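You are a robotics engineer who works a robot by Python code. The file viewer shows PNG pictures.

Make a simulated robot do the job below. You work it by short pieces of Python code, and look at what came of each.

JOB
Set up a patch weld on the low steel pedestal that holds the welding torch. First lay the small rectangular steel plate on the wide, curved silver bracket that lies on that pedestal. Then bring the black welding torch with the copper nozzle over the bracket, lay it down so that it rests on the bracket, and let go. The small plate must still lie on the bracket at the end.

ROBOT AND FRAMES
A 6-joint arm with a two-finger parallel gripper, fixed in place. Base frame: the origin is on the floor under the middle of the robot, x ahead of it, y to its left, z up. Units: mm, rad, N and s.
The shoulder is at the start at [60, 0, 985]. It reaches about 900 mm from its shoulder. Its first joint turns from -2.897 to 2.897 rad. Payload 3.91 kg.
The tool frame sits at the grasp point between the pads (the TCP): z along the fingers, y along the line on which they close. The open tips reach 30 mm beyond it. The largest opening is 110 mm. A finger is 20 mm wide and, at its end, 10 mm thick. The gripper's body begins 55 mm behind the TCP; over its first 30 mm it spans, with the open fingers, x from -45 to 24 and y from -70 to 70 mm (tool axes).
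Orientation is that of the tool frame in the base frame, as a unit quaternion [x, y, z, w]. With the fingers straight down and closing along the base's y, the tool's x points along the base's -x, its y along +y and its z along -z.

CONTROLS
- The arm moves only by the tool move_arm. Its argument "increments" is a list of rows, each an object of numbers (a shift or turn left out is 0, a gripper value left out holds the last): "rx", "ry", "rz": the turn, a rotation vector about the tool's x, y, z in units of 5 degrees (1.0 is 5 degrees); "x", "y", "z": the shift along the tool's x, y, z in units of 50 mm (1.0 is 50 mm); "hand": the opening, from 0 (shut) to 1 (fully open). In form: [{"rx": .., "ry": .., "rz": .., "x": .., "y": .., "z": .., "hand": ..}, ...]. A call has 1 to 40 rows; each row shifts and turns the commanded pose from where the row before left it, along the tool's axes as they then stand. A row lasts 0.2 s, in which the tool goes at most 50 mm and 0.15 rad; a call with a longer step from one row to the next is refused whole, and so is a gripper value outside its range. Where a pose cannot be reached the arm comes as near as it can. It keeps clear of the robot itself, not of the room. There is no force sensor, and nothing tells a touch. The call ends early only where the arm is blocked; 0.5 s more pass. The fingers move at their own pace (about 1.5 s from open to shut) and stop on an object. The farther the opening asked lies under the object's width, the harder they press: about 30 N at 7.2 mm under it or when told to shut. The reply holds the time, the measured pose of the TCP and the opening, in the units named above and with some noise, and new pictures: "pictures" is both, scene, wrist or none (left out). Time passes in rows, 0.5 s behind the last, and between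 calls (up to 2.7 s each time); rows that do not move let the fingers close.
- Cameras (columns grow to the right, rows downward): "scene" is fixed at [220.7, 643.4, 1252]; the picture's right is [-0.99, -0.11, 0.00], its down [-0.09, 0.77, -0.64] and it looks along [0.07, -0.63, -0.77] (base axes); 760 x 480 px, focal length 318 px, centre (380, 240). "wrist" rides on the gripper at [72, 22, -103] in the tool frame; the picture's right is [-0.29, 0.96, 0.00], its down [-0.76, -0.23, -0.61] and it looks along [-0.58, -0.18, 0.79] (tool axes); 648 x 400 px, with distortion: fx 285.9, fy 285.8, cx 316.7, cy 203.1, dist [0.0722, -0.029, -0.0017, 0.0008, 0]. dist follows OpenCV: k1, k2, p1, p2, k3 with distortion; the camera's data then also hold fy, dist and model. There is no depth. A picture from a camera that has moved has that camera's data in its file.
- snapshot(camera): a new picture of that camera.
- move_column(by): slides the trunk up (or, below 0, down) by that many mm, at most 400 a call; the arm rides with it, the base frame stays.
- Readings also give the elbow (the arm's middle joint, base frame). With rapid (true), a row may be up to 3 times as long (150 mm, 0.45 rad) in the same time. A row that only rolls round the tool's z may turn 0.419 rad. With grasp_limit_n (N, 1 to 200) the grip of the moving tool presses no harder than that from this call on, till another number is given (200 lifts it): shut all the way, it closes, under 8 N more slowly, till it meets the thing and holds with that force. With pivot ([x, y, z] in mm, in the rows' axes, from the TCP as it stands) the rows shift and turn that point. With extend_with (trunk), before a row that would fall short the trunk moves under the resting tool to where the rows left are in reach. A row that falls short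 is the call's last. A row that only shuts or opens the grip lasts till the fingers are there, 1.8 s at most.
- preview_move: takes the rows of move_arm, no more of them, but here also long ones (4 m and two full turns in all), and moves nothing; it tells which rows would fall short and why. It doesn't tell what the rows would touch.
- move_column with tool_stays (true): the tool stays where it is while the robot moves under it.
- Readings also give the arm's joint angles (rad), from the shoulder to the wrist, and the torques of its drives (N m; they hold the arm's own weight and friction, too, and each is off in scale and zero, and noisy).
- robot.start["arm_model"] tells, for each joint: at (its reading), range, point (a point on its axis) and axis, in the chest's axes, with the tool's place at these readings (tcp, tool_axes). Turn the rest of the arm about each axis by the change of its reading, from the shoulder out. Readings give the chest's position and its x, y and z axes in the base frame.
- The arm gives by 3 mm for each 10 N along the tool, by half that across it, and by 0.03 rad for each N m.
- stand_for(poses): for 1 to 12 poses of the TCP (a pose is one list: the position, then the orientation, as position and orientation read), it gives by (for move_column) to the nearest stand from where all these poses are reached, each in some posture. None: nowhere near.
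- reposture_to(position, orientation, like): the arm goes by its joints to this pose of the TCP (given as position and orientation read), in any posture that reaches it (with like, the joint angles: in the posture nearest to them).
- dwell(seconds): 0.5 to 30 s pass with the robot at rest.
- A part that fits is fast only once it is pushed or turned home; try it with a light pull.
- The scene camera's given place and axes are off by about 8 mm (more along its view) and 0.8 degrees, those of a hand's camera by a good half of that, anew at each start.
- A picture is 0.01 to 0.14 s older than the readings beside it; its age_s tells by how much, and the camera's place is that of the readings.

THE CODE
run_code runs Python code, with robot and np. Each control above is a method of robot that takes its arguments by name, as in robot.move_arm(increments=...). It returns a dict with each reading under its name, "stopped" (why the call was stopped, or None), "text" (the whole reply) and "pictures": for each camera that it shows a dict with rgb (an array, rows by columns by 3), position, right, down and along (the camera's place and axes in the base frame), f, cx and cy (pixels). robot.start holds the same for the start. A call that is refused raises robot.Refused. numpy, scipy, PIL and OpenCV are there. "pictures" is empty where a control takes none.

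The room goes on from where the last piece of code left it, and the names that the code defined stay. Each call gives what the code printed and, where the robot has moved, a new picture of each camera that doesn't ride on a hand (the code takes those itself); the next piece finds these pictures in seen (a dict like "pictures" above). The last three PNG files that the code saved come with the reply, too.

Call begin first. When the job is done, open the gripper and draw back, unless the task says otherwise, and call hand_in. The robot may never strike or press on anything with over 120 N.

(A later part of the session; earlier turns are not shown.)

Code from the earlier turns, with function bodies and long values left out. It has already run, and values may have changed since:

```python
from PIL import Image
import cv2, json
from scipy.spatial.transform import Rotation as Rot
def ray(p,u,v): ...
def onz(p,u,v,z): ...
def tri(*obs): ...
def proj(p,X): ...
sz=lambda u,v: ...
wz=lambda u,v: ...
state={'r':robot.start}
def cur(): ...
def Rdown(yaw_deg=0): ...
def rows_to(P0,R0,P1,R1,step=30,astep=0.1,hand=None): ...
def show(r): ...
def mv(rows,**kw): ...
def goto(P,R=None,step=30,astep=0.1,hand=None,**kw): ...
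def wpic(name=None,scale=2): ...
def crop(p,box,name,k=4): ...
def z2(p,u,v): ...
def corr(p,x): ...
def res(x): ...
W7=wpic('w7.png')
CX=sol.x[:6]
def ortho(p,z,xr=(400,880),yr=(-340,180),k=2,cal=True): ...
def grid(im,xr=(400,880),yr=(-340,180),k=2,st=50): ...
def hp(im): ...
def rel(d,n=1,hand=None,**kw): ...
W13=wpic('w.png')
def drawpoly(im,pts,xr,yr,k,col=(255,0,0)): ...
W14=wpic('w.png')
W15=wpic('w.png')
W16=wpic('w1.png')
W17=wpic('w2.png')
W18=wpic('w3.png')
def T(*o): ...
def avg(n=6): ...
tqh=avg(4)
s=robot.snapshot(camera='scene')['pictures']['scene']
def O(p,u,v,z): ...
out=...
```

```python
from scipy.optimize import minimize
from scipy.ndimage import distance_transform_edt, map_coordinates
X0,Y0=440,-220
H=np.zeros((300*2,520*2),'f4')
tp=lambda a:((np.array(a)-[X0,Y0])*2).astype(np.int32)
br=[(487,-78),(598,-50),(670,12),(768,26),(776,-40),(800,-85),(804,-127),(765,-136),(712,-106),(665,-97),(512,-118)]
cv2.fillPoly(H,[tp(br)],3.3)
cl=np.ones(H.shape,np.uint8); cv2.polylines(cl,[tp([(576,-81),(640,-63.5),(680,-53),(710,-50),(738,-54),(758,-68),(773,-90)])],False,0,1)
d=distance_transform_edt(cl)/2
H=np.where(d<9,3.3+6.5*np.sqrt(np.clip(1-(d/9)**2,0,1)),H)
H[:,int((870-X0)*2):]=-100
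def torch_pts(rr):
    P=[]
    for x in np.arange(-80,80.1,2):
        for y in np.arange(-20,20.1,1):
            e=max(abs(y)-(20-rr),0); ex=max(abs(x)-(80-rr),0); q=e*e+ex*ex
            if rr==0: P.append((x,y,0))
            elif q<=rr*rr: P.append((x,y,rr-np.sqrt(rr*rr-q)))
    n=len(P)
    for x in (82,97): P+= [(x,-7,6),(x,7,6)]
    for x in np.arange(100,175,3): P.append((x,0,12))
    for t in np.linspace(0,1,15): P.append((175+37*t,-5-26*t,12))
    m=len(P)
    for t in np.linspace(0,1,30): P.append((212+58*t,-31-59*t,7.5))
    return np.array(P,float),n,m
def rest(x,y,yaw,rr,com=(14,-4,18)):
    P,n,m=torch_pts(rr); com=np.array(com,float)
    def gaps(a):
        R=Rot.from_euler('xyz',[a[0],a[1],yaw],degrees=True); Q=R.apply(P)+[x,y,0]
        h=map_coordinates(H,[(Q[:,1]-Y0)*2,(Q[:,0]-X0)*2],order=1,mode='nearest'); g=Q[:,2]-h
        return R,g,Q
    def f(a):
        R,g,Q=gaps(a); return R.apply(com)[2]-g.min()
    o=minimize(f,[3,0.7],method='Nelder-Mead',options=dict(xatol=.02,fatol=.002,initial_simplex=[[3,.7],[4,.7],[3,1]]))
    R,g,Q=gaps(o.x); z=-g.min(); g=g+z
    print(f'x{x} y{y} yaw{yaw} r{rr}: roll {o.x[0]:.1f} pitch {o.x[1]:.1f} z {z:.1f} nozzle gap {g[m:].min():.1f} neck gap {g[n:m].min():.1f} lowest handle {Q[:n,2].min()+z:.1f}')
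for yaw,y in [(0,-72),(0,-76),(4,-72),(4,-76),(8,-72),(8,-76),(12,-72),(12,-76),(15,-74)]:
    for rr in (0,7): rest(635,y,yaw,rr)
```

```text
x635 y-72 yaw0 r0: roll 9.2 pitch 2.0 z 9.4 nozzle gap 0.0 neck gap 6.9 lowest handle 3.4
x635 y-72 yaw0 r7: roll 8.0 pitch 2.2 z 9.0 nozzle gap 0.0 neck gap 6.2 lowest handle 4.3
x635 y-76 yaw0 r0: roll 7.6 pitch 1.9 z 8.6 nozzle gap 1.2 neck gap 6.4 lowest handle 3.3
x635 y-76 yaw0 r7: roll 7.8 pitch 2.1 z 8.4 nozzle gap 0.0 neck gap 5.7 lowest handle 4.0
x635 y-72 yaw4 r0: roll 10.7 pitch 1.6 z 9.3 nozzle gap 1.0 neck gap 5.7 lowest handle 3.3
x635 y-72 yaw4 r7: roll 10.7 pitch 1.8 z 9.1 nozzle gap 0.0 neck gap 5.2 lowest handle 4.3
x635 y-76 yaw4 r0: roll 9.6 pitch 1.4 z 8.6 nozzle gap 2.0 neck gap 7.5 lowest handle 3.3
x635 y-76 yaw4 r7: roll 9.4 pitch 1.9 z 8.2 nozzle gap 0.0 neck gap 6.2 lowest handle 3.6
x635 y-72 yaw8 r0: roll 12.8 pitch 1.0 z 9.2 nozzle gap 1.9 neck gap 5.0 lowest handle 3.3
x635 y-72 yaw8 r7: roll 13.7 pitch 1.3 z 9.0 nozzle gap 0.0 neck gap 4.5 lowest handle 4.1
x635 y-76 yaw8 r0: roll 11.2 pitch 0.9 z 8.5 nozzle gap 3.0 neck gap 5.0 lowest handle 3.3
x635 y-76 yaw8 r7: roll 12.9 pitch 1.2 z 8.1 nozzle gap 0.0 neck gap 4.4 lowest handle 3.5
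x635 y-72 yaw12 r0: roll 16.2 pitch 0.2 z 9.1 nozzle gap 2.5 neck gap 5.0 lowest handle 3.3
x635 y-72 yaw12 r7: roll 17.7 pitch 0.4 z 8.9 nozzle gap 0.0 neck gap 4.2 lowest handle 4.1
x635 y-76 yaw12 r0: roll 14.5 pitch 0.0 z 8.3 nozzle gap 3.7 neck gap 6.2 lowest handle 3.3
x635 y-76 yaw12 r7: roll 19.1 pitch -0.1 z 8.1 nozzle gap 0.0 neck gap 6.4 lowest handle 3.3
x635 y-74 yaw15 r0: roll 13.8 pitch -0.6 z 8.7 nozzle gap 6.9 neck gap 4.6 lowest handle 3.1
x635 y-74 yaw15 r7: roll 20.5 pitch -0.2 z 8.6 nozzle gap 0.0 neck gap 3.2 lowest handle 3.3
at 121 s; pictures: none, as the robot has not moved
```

```python
Rt=Rot.from_euler('xyz',[11,0.7,9],degrees=True)
Pt=np.array([634,-76.5,688.4])+Rt.apply([0,0,37.5]); print(Pt)
r=goto(Pt+[0,0,9],Rt*Rdown(0),step=4,astep=0.03,hand=0.0)
tqh=avg(4)
P,R=cur(); print('err',Pt+[0,0,9]-P)
e=Pt+[0,0,5]-P
rel(e,3,hand=0.0)
for i in range(12):
    r=rel([0,0,-1.0],hand=0.0)
    if r['joint torques'][1]>tqh[1]+2.4: break
avg(3)
W27=wpic('w1.png')
s=robot.snapshot(camera='scene')['pictures']['scene']; crop(s,(170,110,370,210),'s.png',6)
```

```text
[635.6 -83.5 725.2]
t 122.9 pos [636.8, -82.7, 735.3] ypr [ 8.7  2.3 10.3] w 39.8 stop None tq [-0.14, -24.01, 0.2, -6.78, 0.39, 0.17, -0.07]
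avg pos [636.7 -82.6 735.2] tq [-0.26, -24.42, 0.19, -6.69, 0.41, 0.17, -0.08] w 39.8
err [-1.1 -0.9 -1. ]
t 126.1 pos [634.6, -82.5, 729.4] ypr [ 9.1  2.5 10.7] w 39.8 stop None tq [-0.39, -24.11, 0.23, -6.92, 0.45, 0.11, -0.09]
t 126.5 pos [634.5, -84.5, 728.8] ypr [ 9.   2.6 10.9] w 39.8 stop None tq [0.29, -23.98, 0.07, -6.86, 0.35, 0.09, -0.1]
t 127.0 pos [635.0, -85.4, 729.2] ypr [ 9.   2.6 10.9] w 39.8 stop None tq [-0.3, -24.14, 0.08, -6.52, 0.42, -0.03, -0.18]
t 127.4 pos [634.9, -84.0, 726.7] ypr [ 9.1  2.6 10.8] w 39.8 stop None tq [-0.4, -24.4, 0.16, -6.63, 0.38, -0.01, -0.08]
t 128.7 pos [633.8, -84.3, 726.0] ypr [ 9.1  2.3 10.9] w 39.8 stop None tq [-0.14, -23.76, 0.09, -5.99, 0.42, 0.21, -0.15]
t 129.2 pos [633.8, -85.3, 724.0] ypr [ 9.   2.1 10.8] w 39.8 stop None tq [-0.11, -22.07, 0.18, -6.04, 0.39, 0.37, -0.11]
t 129.4 pos [633.8, -85.4, 723.9] ypr [ 9.   2.1 10.8] w 39.8 stop None tq [-0.06, -21.38, 0.15, -5.37, 0.37, 0.07, -0.14]
avg pos [633.7 -85.5 723.8] tq [-0.51, -21.32, 0.23, -5.4, 0.25, 0.37, -0.09] w 39.8
at 131 s; pictures: scene, w1.png, s.png
```

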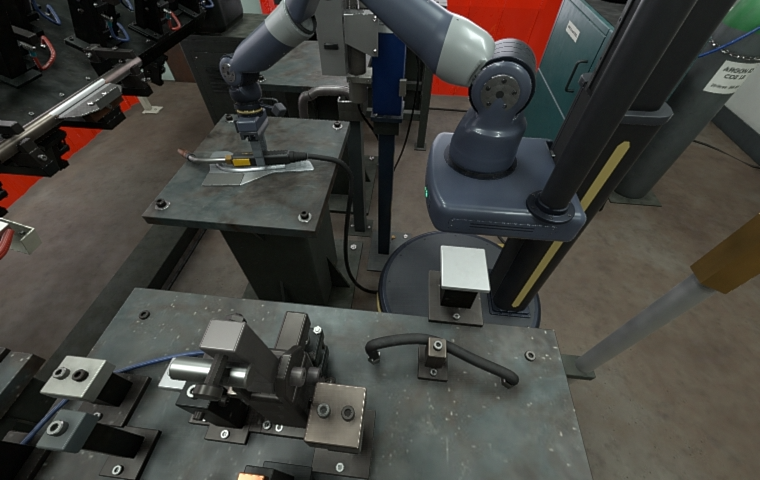

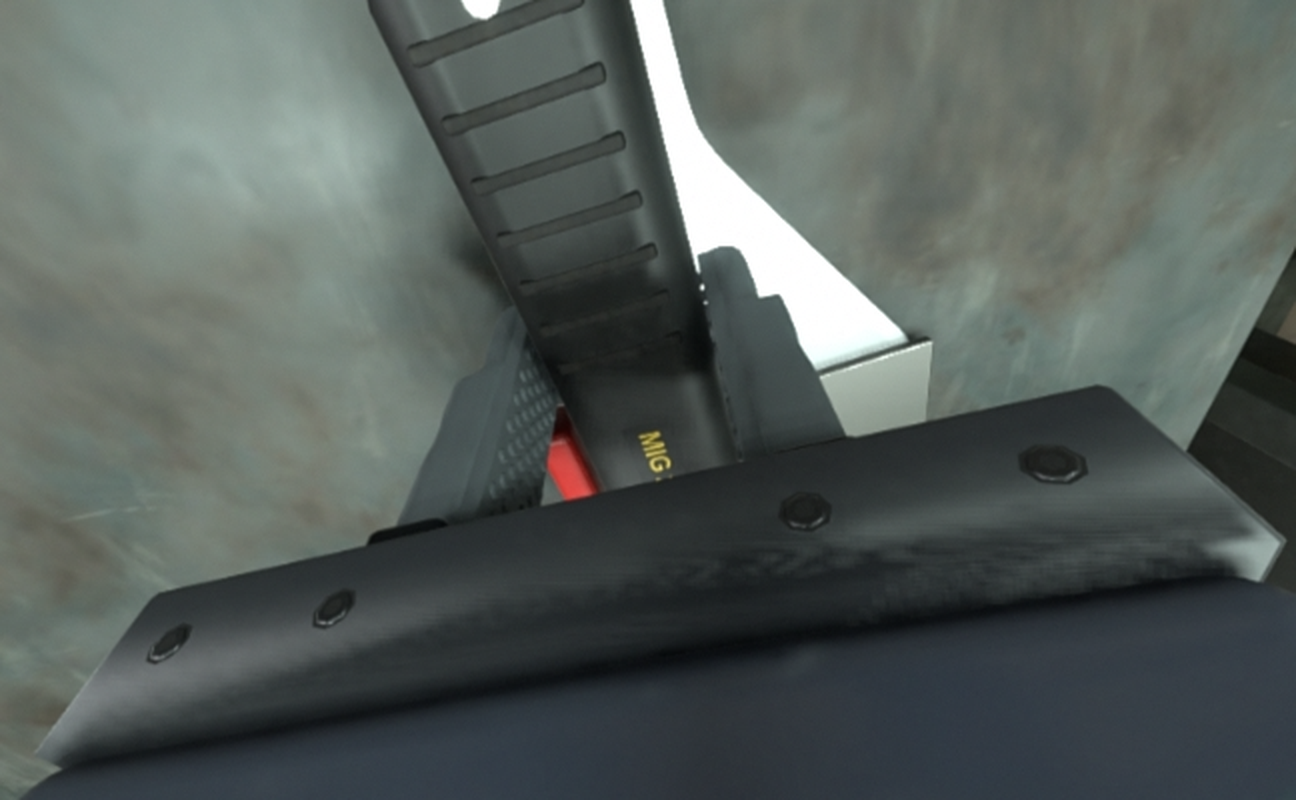

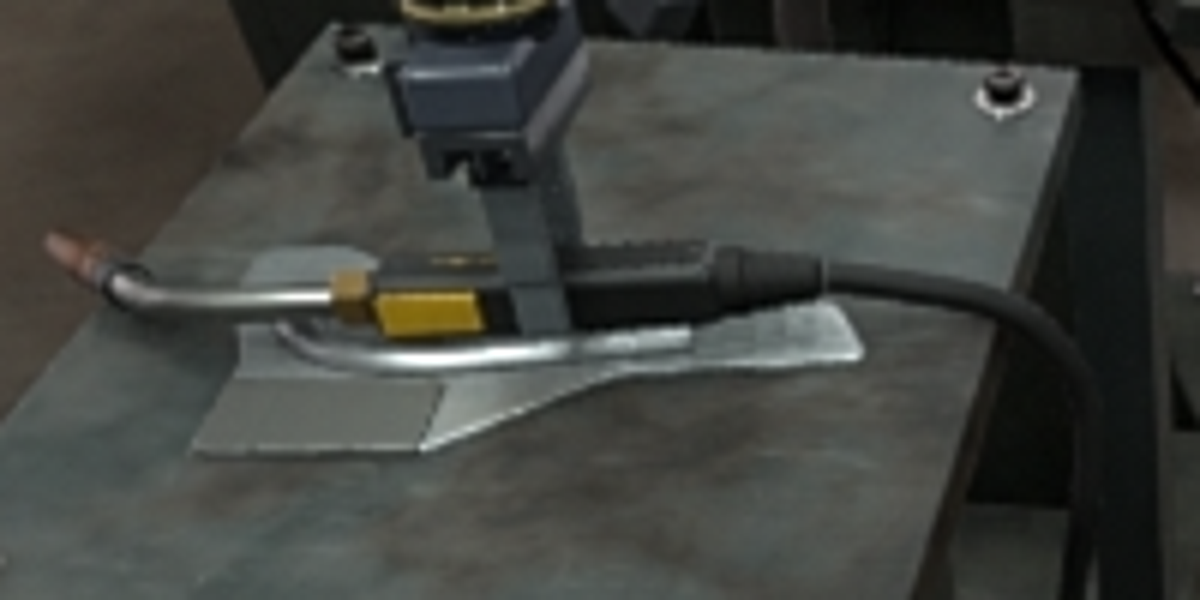

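```python
r=mv([{'hand':44/110}])
avg(2)
Wa=wpic('w1.png')
r=mv([{'hand':50/110}])
r=mv([{'hand':60/110}])
avg(4)
W28=wpic('w2.png')
s=robot.snapshot(camera='scene')['pictures']['scene']; crop(s,(170,110,370,210),'s.png',6)
```

```text
t 131.6 pos [632.2, -83.2, 722.9] ypr [ 9.   2.7 10.8] w 43.8 stop None tq [-0.37, -20.54, 0.06, -5.17, 0.15, 0.2, -0.05]
avg pos [632.3 -83.3 722.9] tq [-0.29, -20.9, 0.2, -4.97, 0.2, 0.06, -0.08] w 43.8
t 133.2 pos [633.9, -83.4, 723.4] ypr [ 9.   2.7 10.7] w 50.1 stop None tq [-0.19, -20.83, 0.1, -4.83, 0.25, 0.07, -0.09]
t 133.8 pos [633.6, -83.4, 723.6] ypr [ 9.   2.7 10.7] w 59.8 stop None tq [-0.42, -21.07, 0.45, -4.79, 0.2, 0.1, -0.07]
avg pos [633.7 -83.4 723.6] tq [-0.11, -20.83, 0.2, -4.94, 0.22, 0.08, -0.07] w 59.8
at 136 s; pictures: scene, w1.png, w2.png, s.png
```

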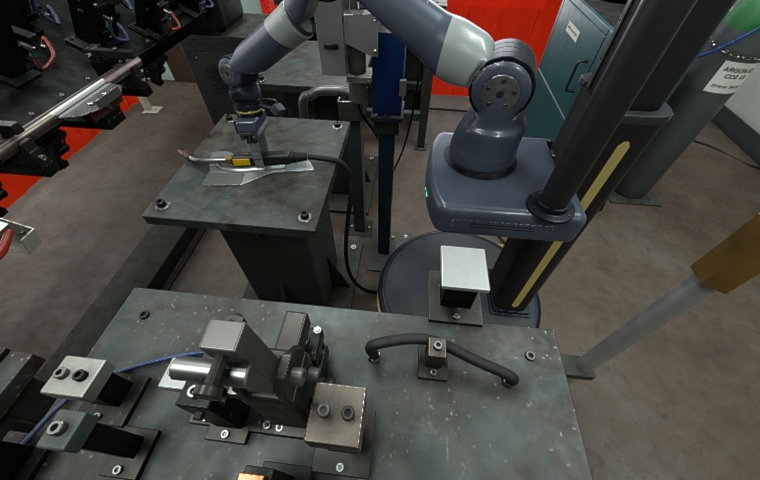

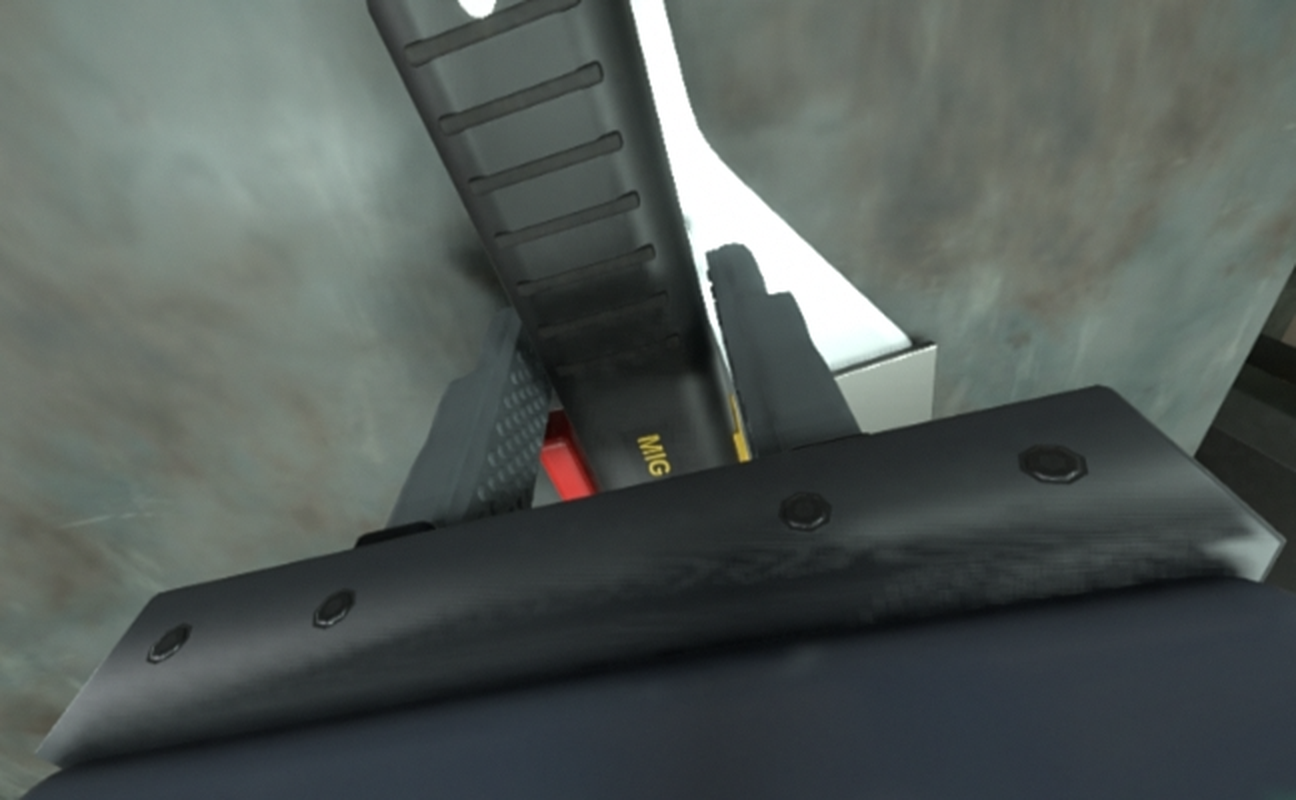

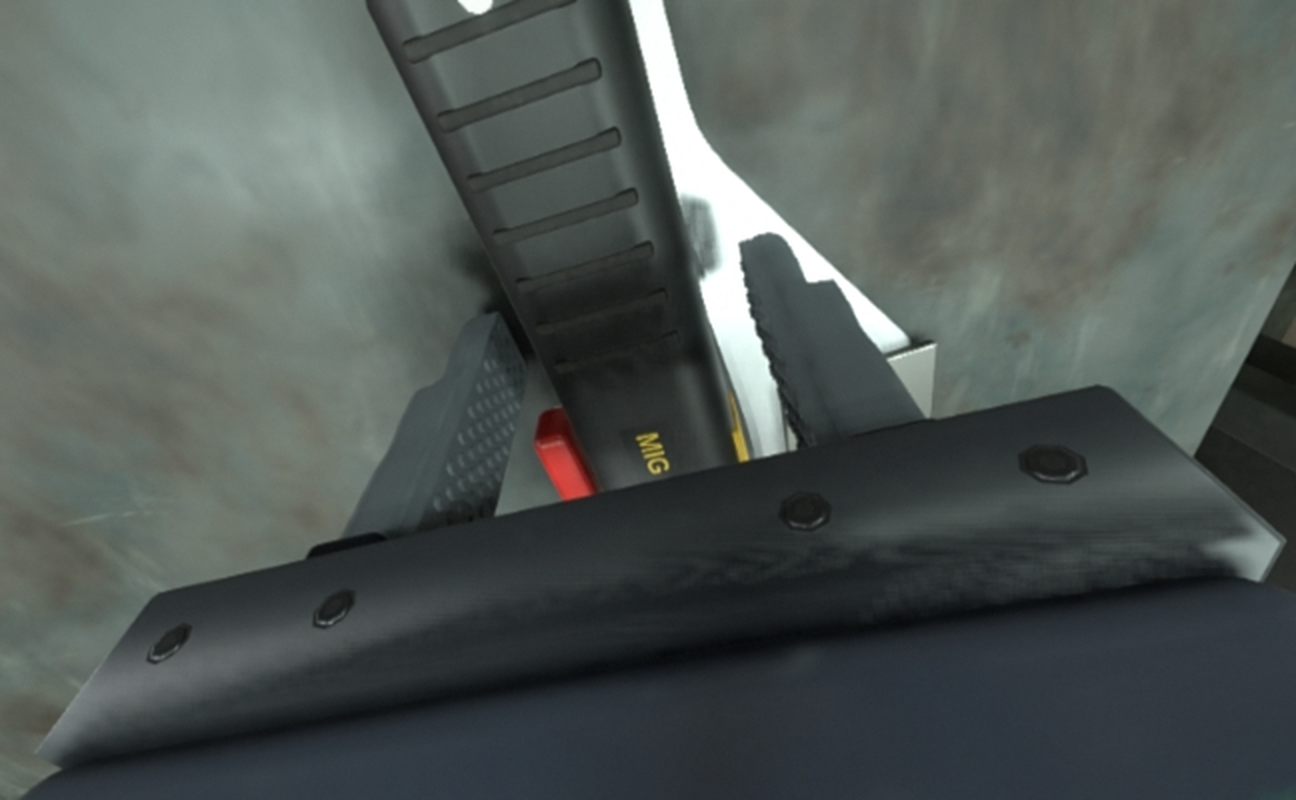

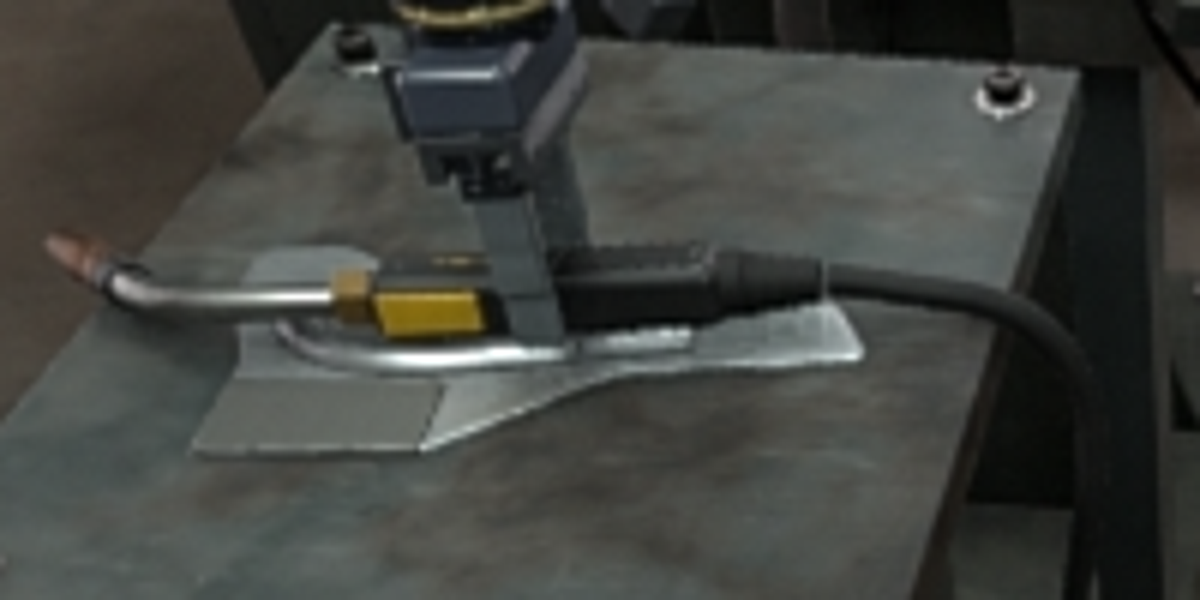

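```python
r=robot.dwell(seconds=10); state['r']=r
W29=wpic()
def shift(a,b,box):
    f=lambda p:cv2.cvtColor(p['rgb'],cv2.COLOR_RGB2GRAY)[box[1]:box[3],box[0]:box[2]].astype('f4')
    A,B=f(a),f(b); return cv2.phaseCorrelate(A,B,cv2.createHanningWindow(A.shape[::-1],cv2.CV_32F))
print('torch creep px',shift(W28,W29,(200,0,320,130)))
r=mv([{'z':-0.2}]*7)
r=goto([680,-70,850],Rdown(0),step=20,hand=1.0)
W30=wpic('w1.png')
im,m=ortho(W30,687,(470,950),(-200,60),2.5)
Image.fromarray(grid(im,(470,950),(-200,60),2.5,50)).save('o.png')
```

```text
torch creep px ((0.0004598036100915692, 0.48441506097769604), 0.9909246644856017)
t 147.6 pos [637.4, -96.0, 790.5] ypr [ 9.   2.7 10.7] w 59.8 stop None tq [-0.27, -20.27, 0.11, -5.78, 0.18, 0.12, -0.02]
t 148.9 pos [679.3, -69.7, 850.3] ypr [-0.2 -0.3 -0.1] w 110.1 stop None tq [-0.51, -21.33, 0.2, -5.89, 0.03, -0.06, -0.04]
at 149 s; pictures: scene, w1.png, o.png
```

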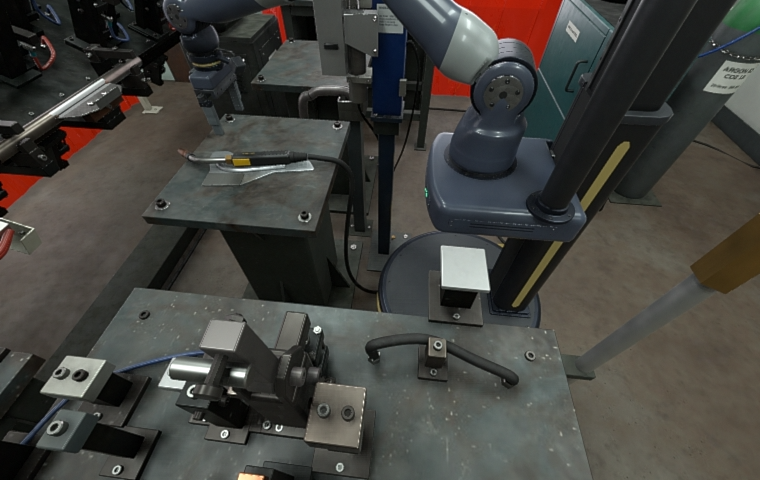

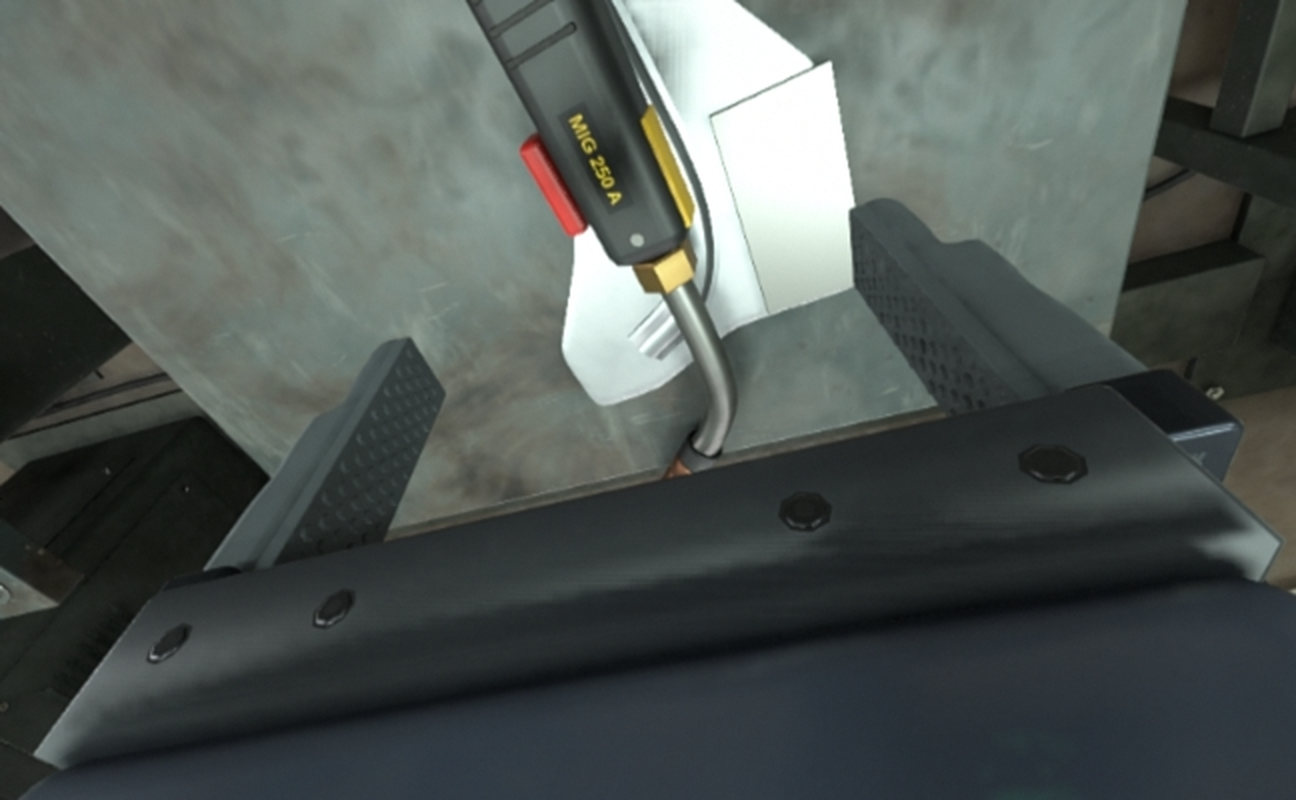

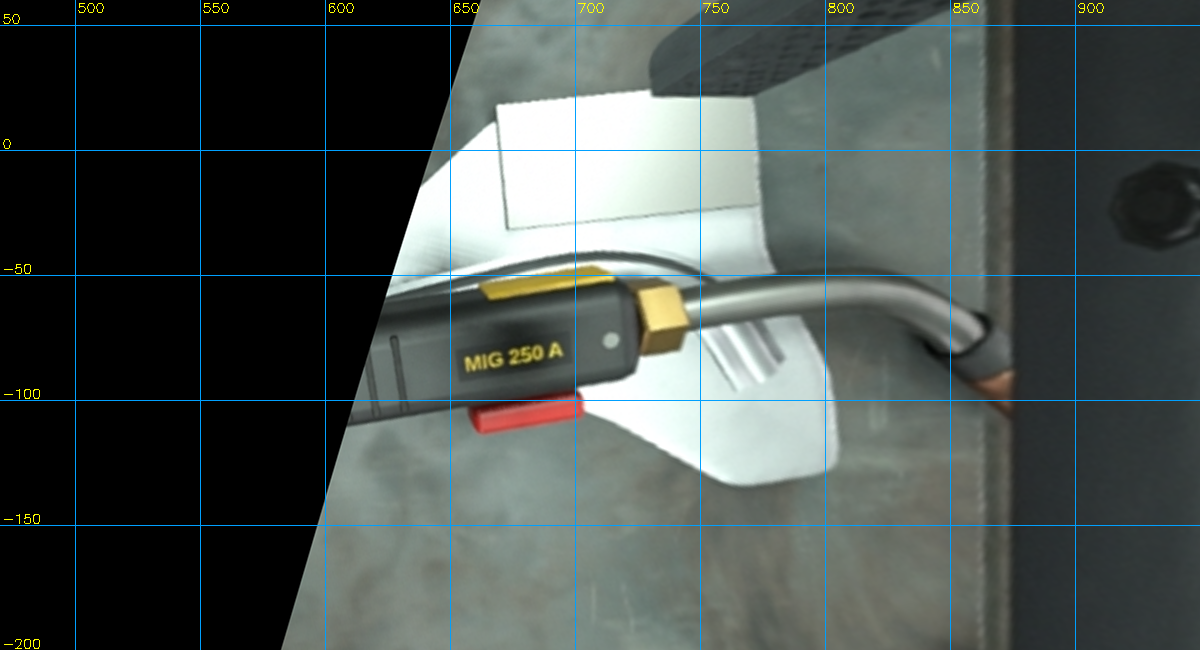

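```python
r=goto([640,-150,830],Rot.from_euler('xyz',[22,-12,0],degrees=True)*Rdown(0),step=25)
W31=wpic('w1.png')
r=goto([590,-60,950],Rdown(0),step=30)
Wa=wpic()
r=robot.dwell(seconds=20); state['r']=r
W32=wpic('w2.png')
print('torch',shift(Wa,W32,(256,40,384,168)),'table',shift(Wa,W32,(100,20,228,148)))
s=robot.snapshot(camera='scene')['pictures']['scene']; crop(s,(130,100,390,250),'s.png',5)
show(state['r'])
```

```text
t 150.2 pos [642.7, -150.5, 831.7] ypr [  4.5 -10.9  22.7] w 110.1 stop None tq [-0.7, -19.76, 0.26, -5.79, 0.42, 0.11, -0.06]
t 152.0 pos [586.6, -61.4, 949.7] ypr [-0.1  0.1 -0.3] w 110.1 stop None tq [-0.13, -16.47, 0.22, -6.12, -0.02, 0.07, -0.04]
torch ((0.22264502397760566, 0.8167418966925979), 0.9669093049596995) table ((0.6277450600971477, 0.5818127416064058), 1.0951734138652682)
t 172.0 pos [586.6, -61.5, 949.4] ypr [-0.1  0.1 -0.2] w 110.1 stop None tq [-0.25, -16.61, 0.09, -5.98, 0.06, -0.01, -0.07]
at 172 s; pictures: scene, w1.png, w2.png, s.png
```

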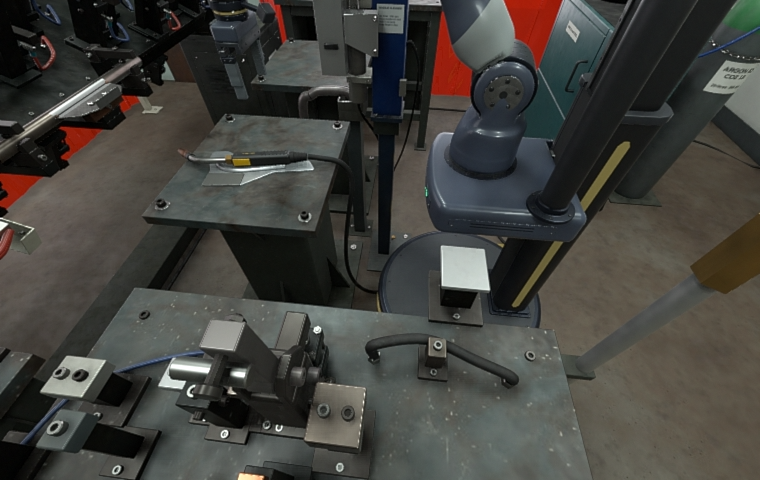

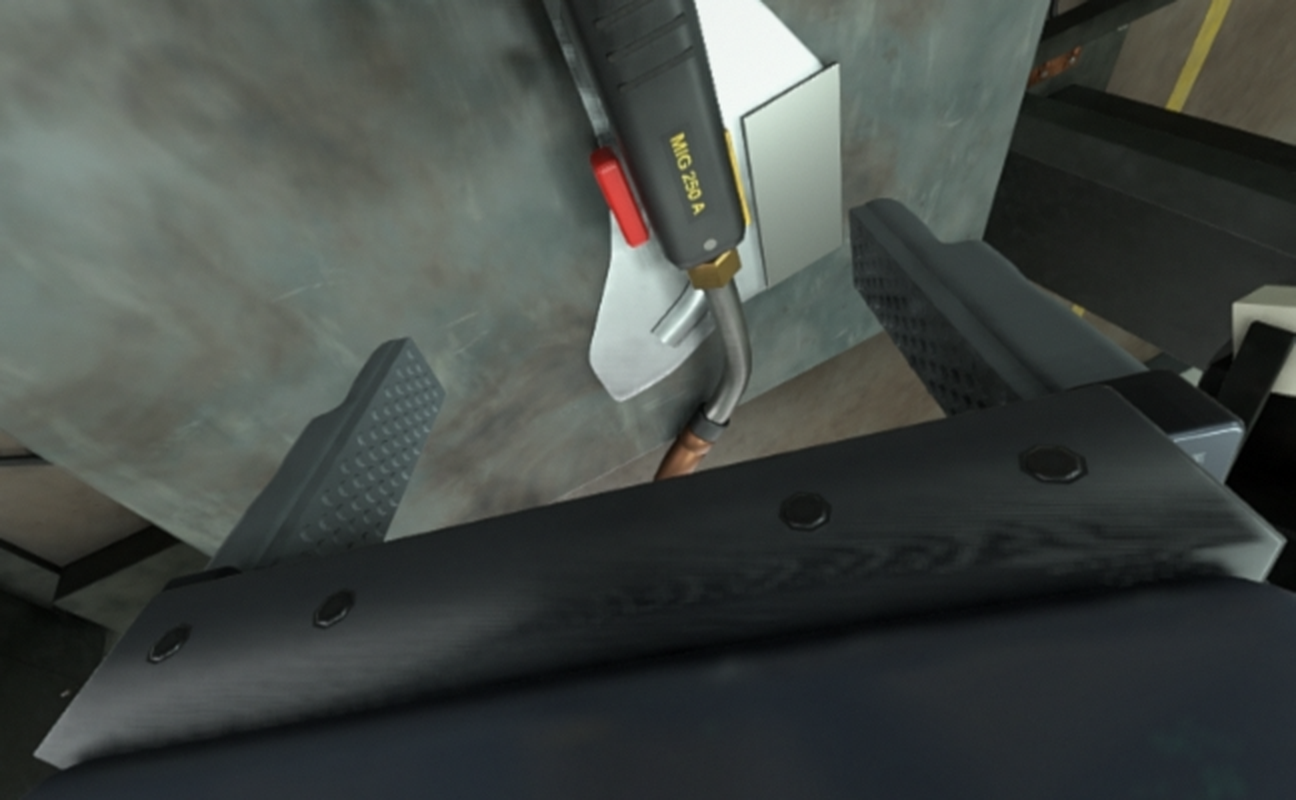

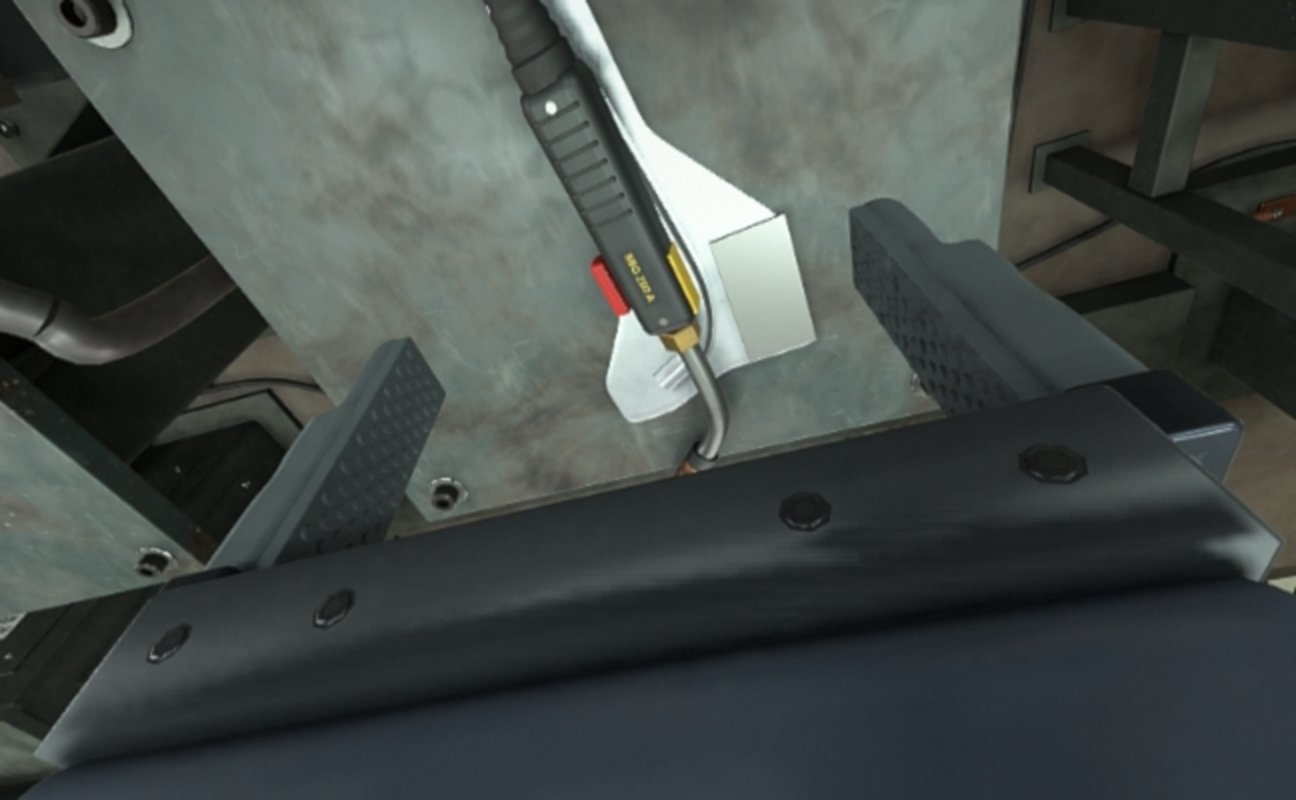

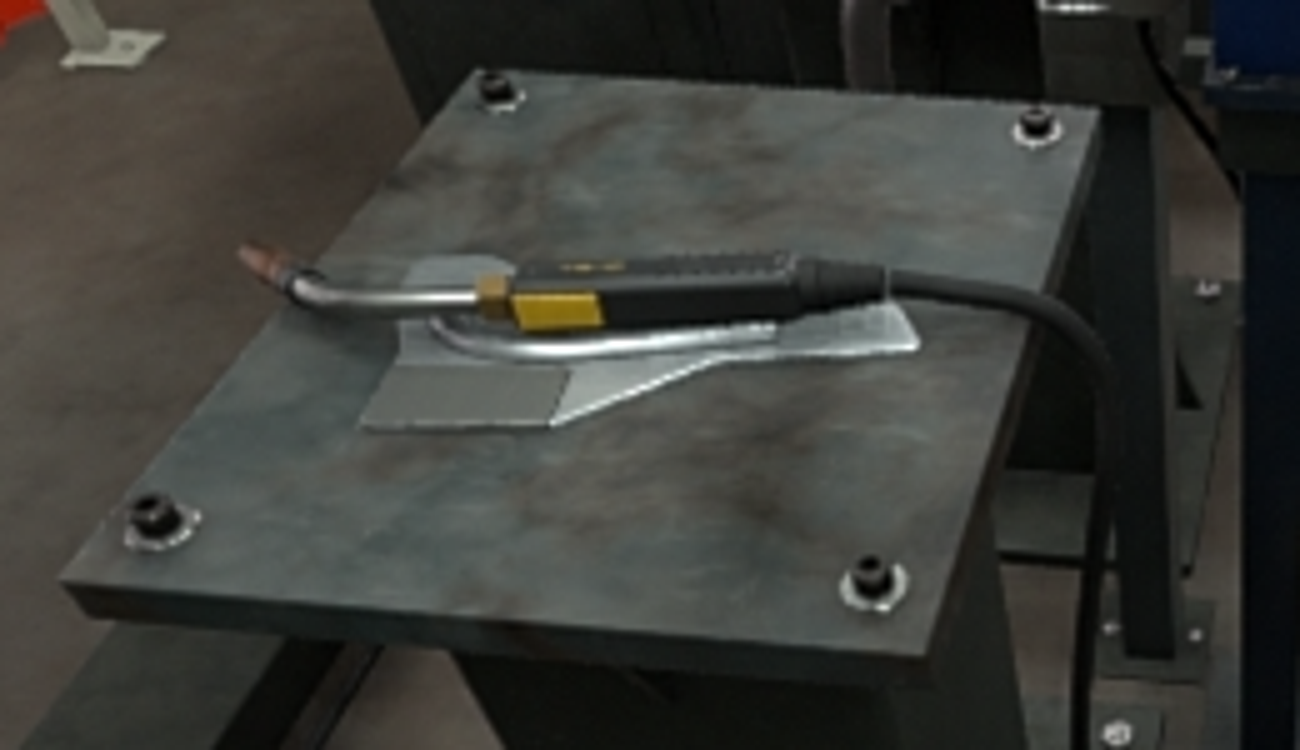

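Request:
hand_in()

```text
Handed in.
```

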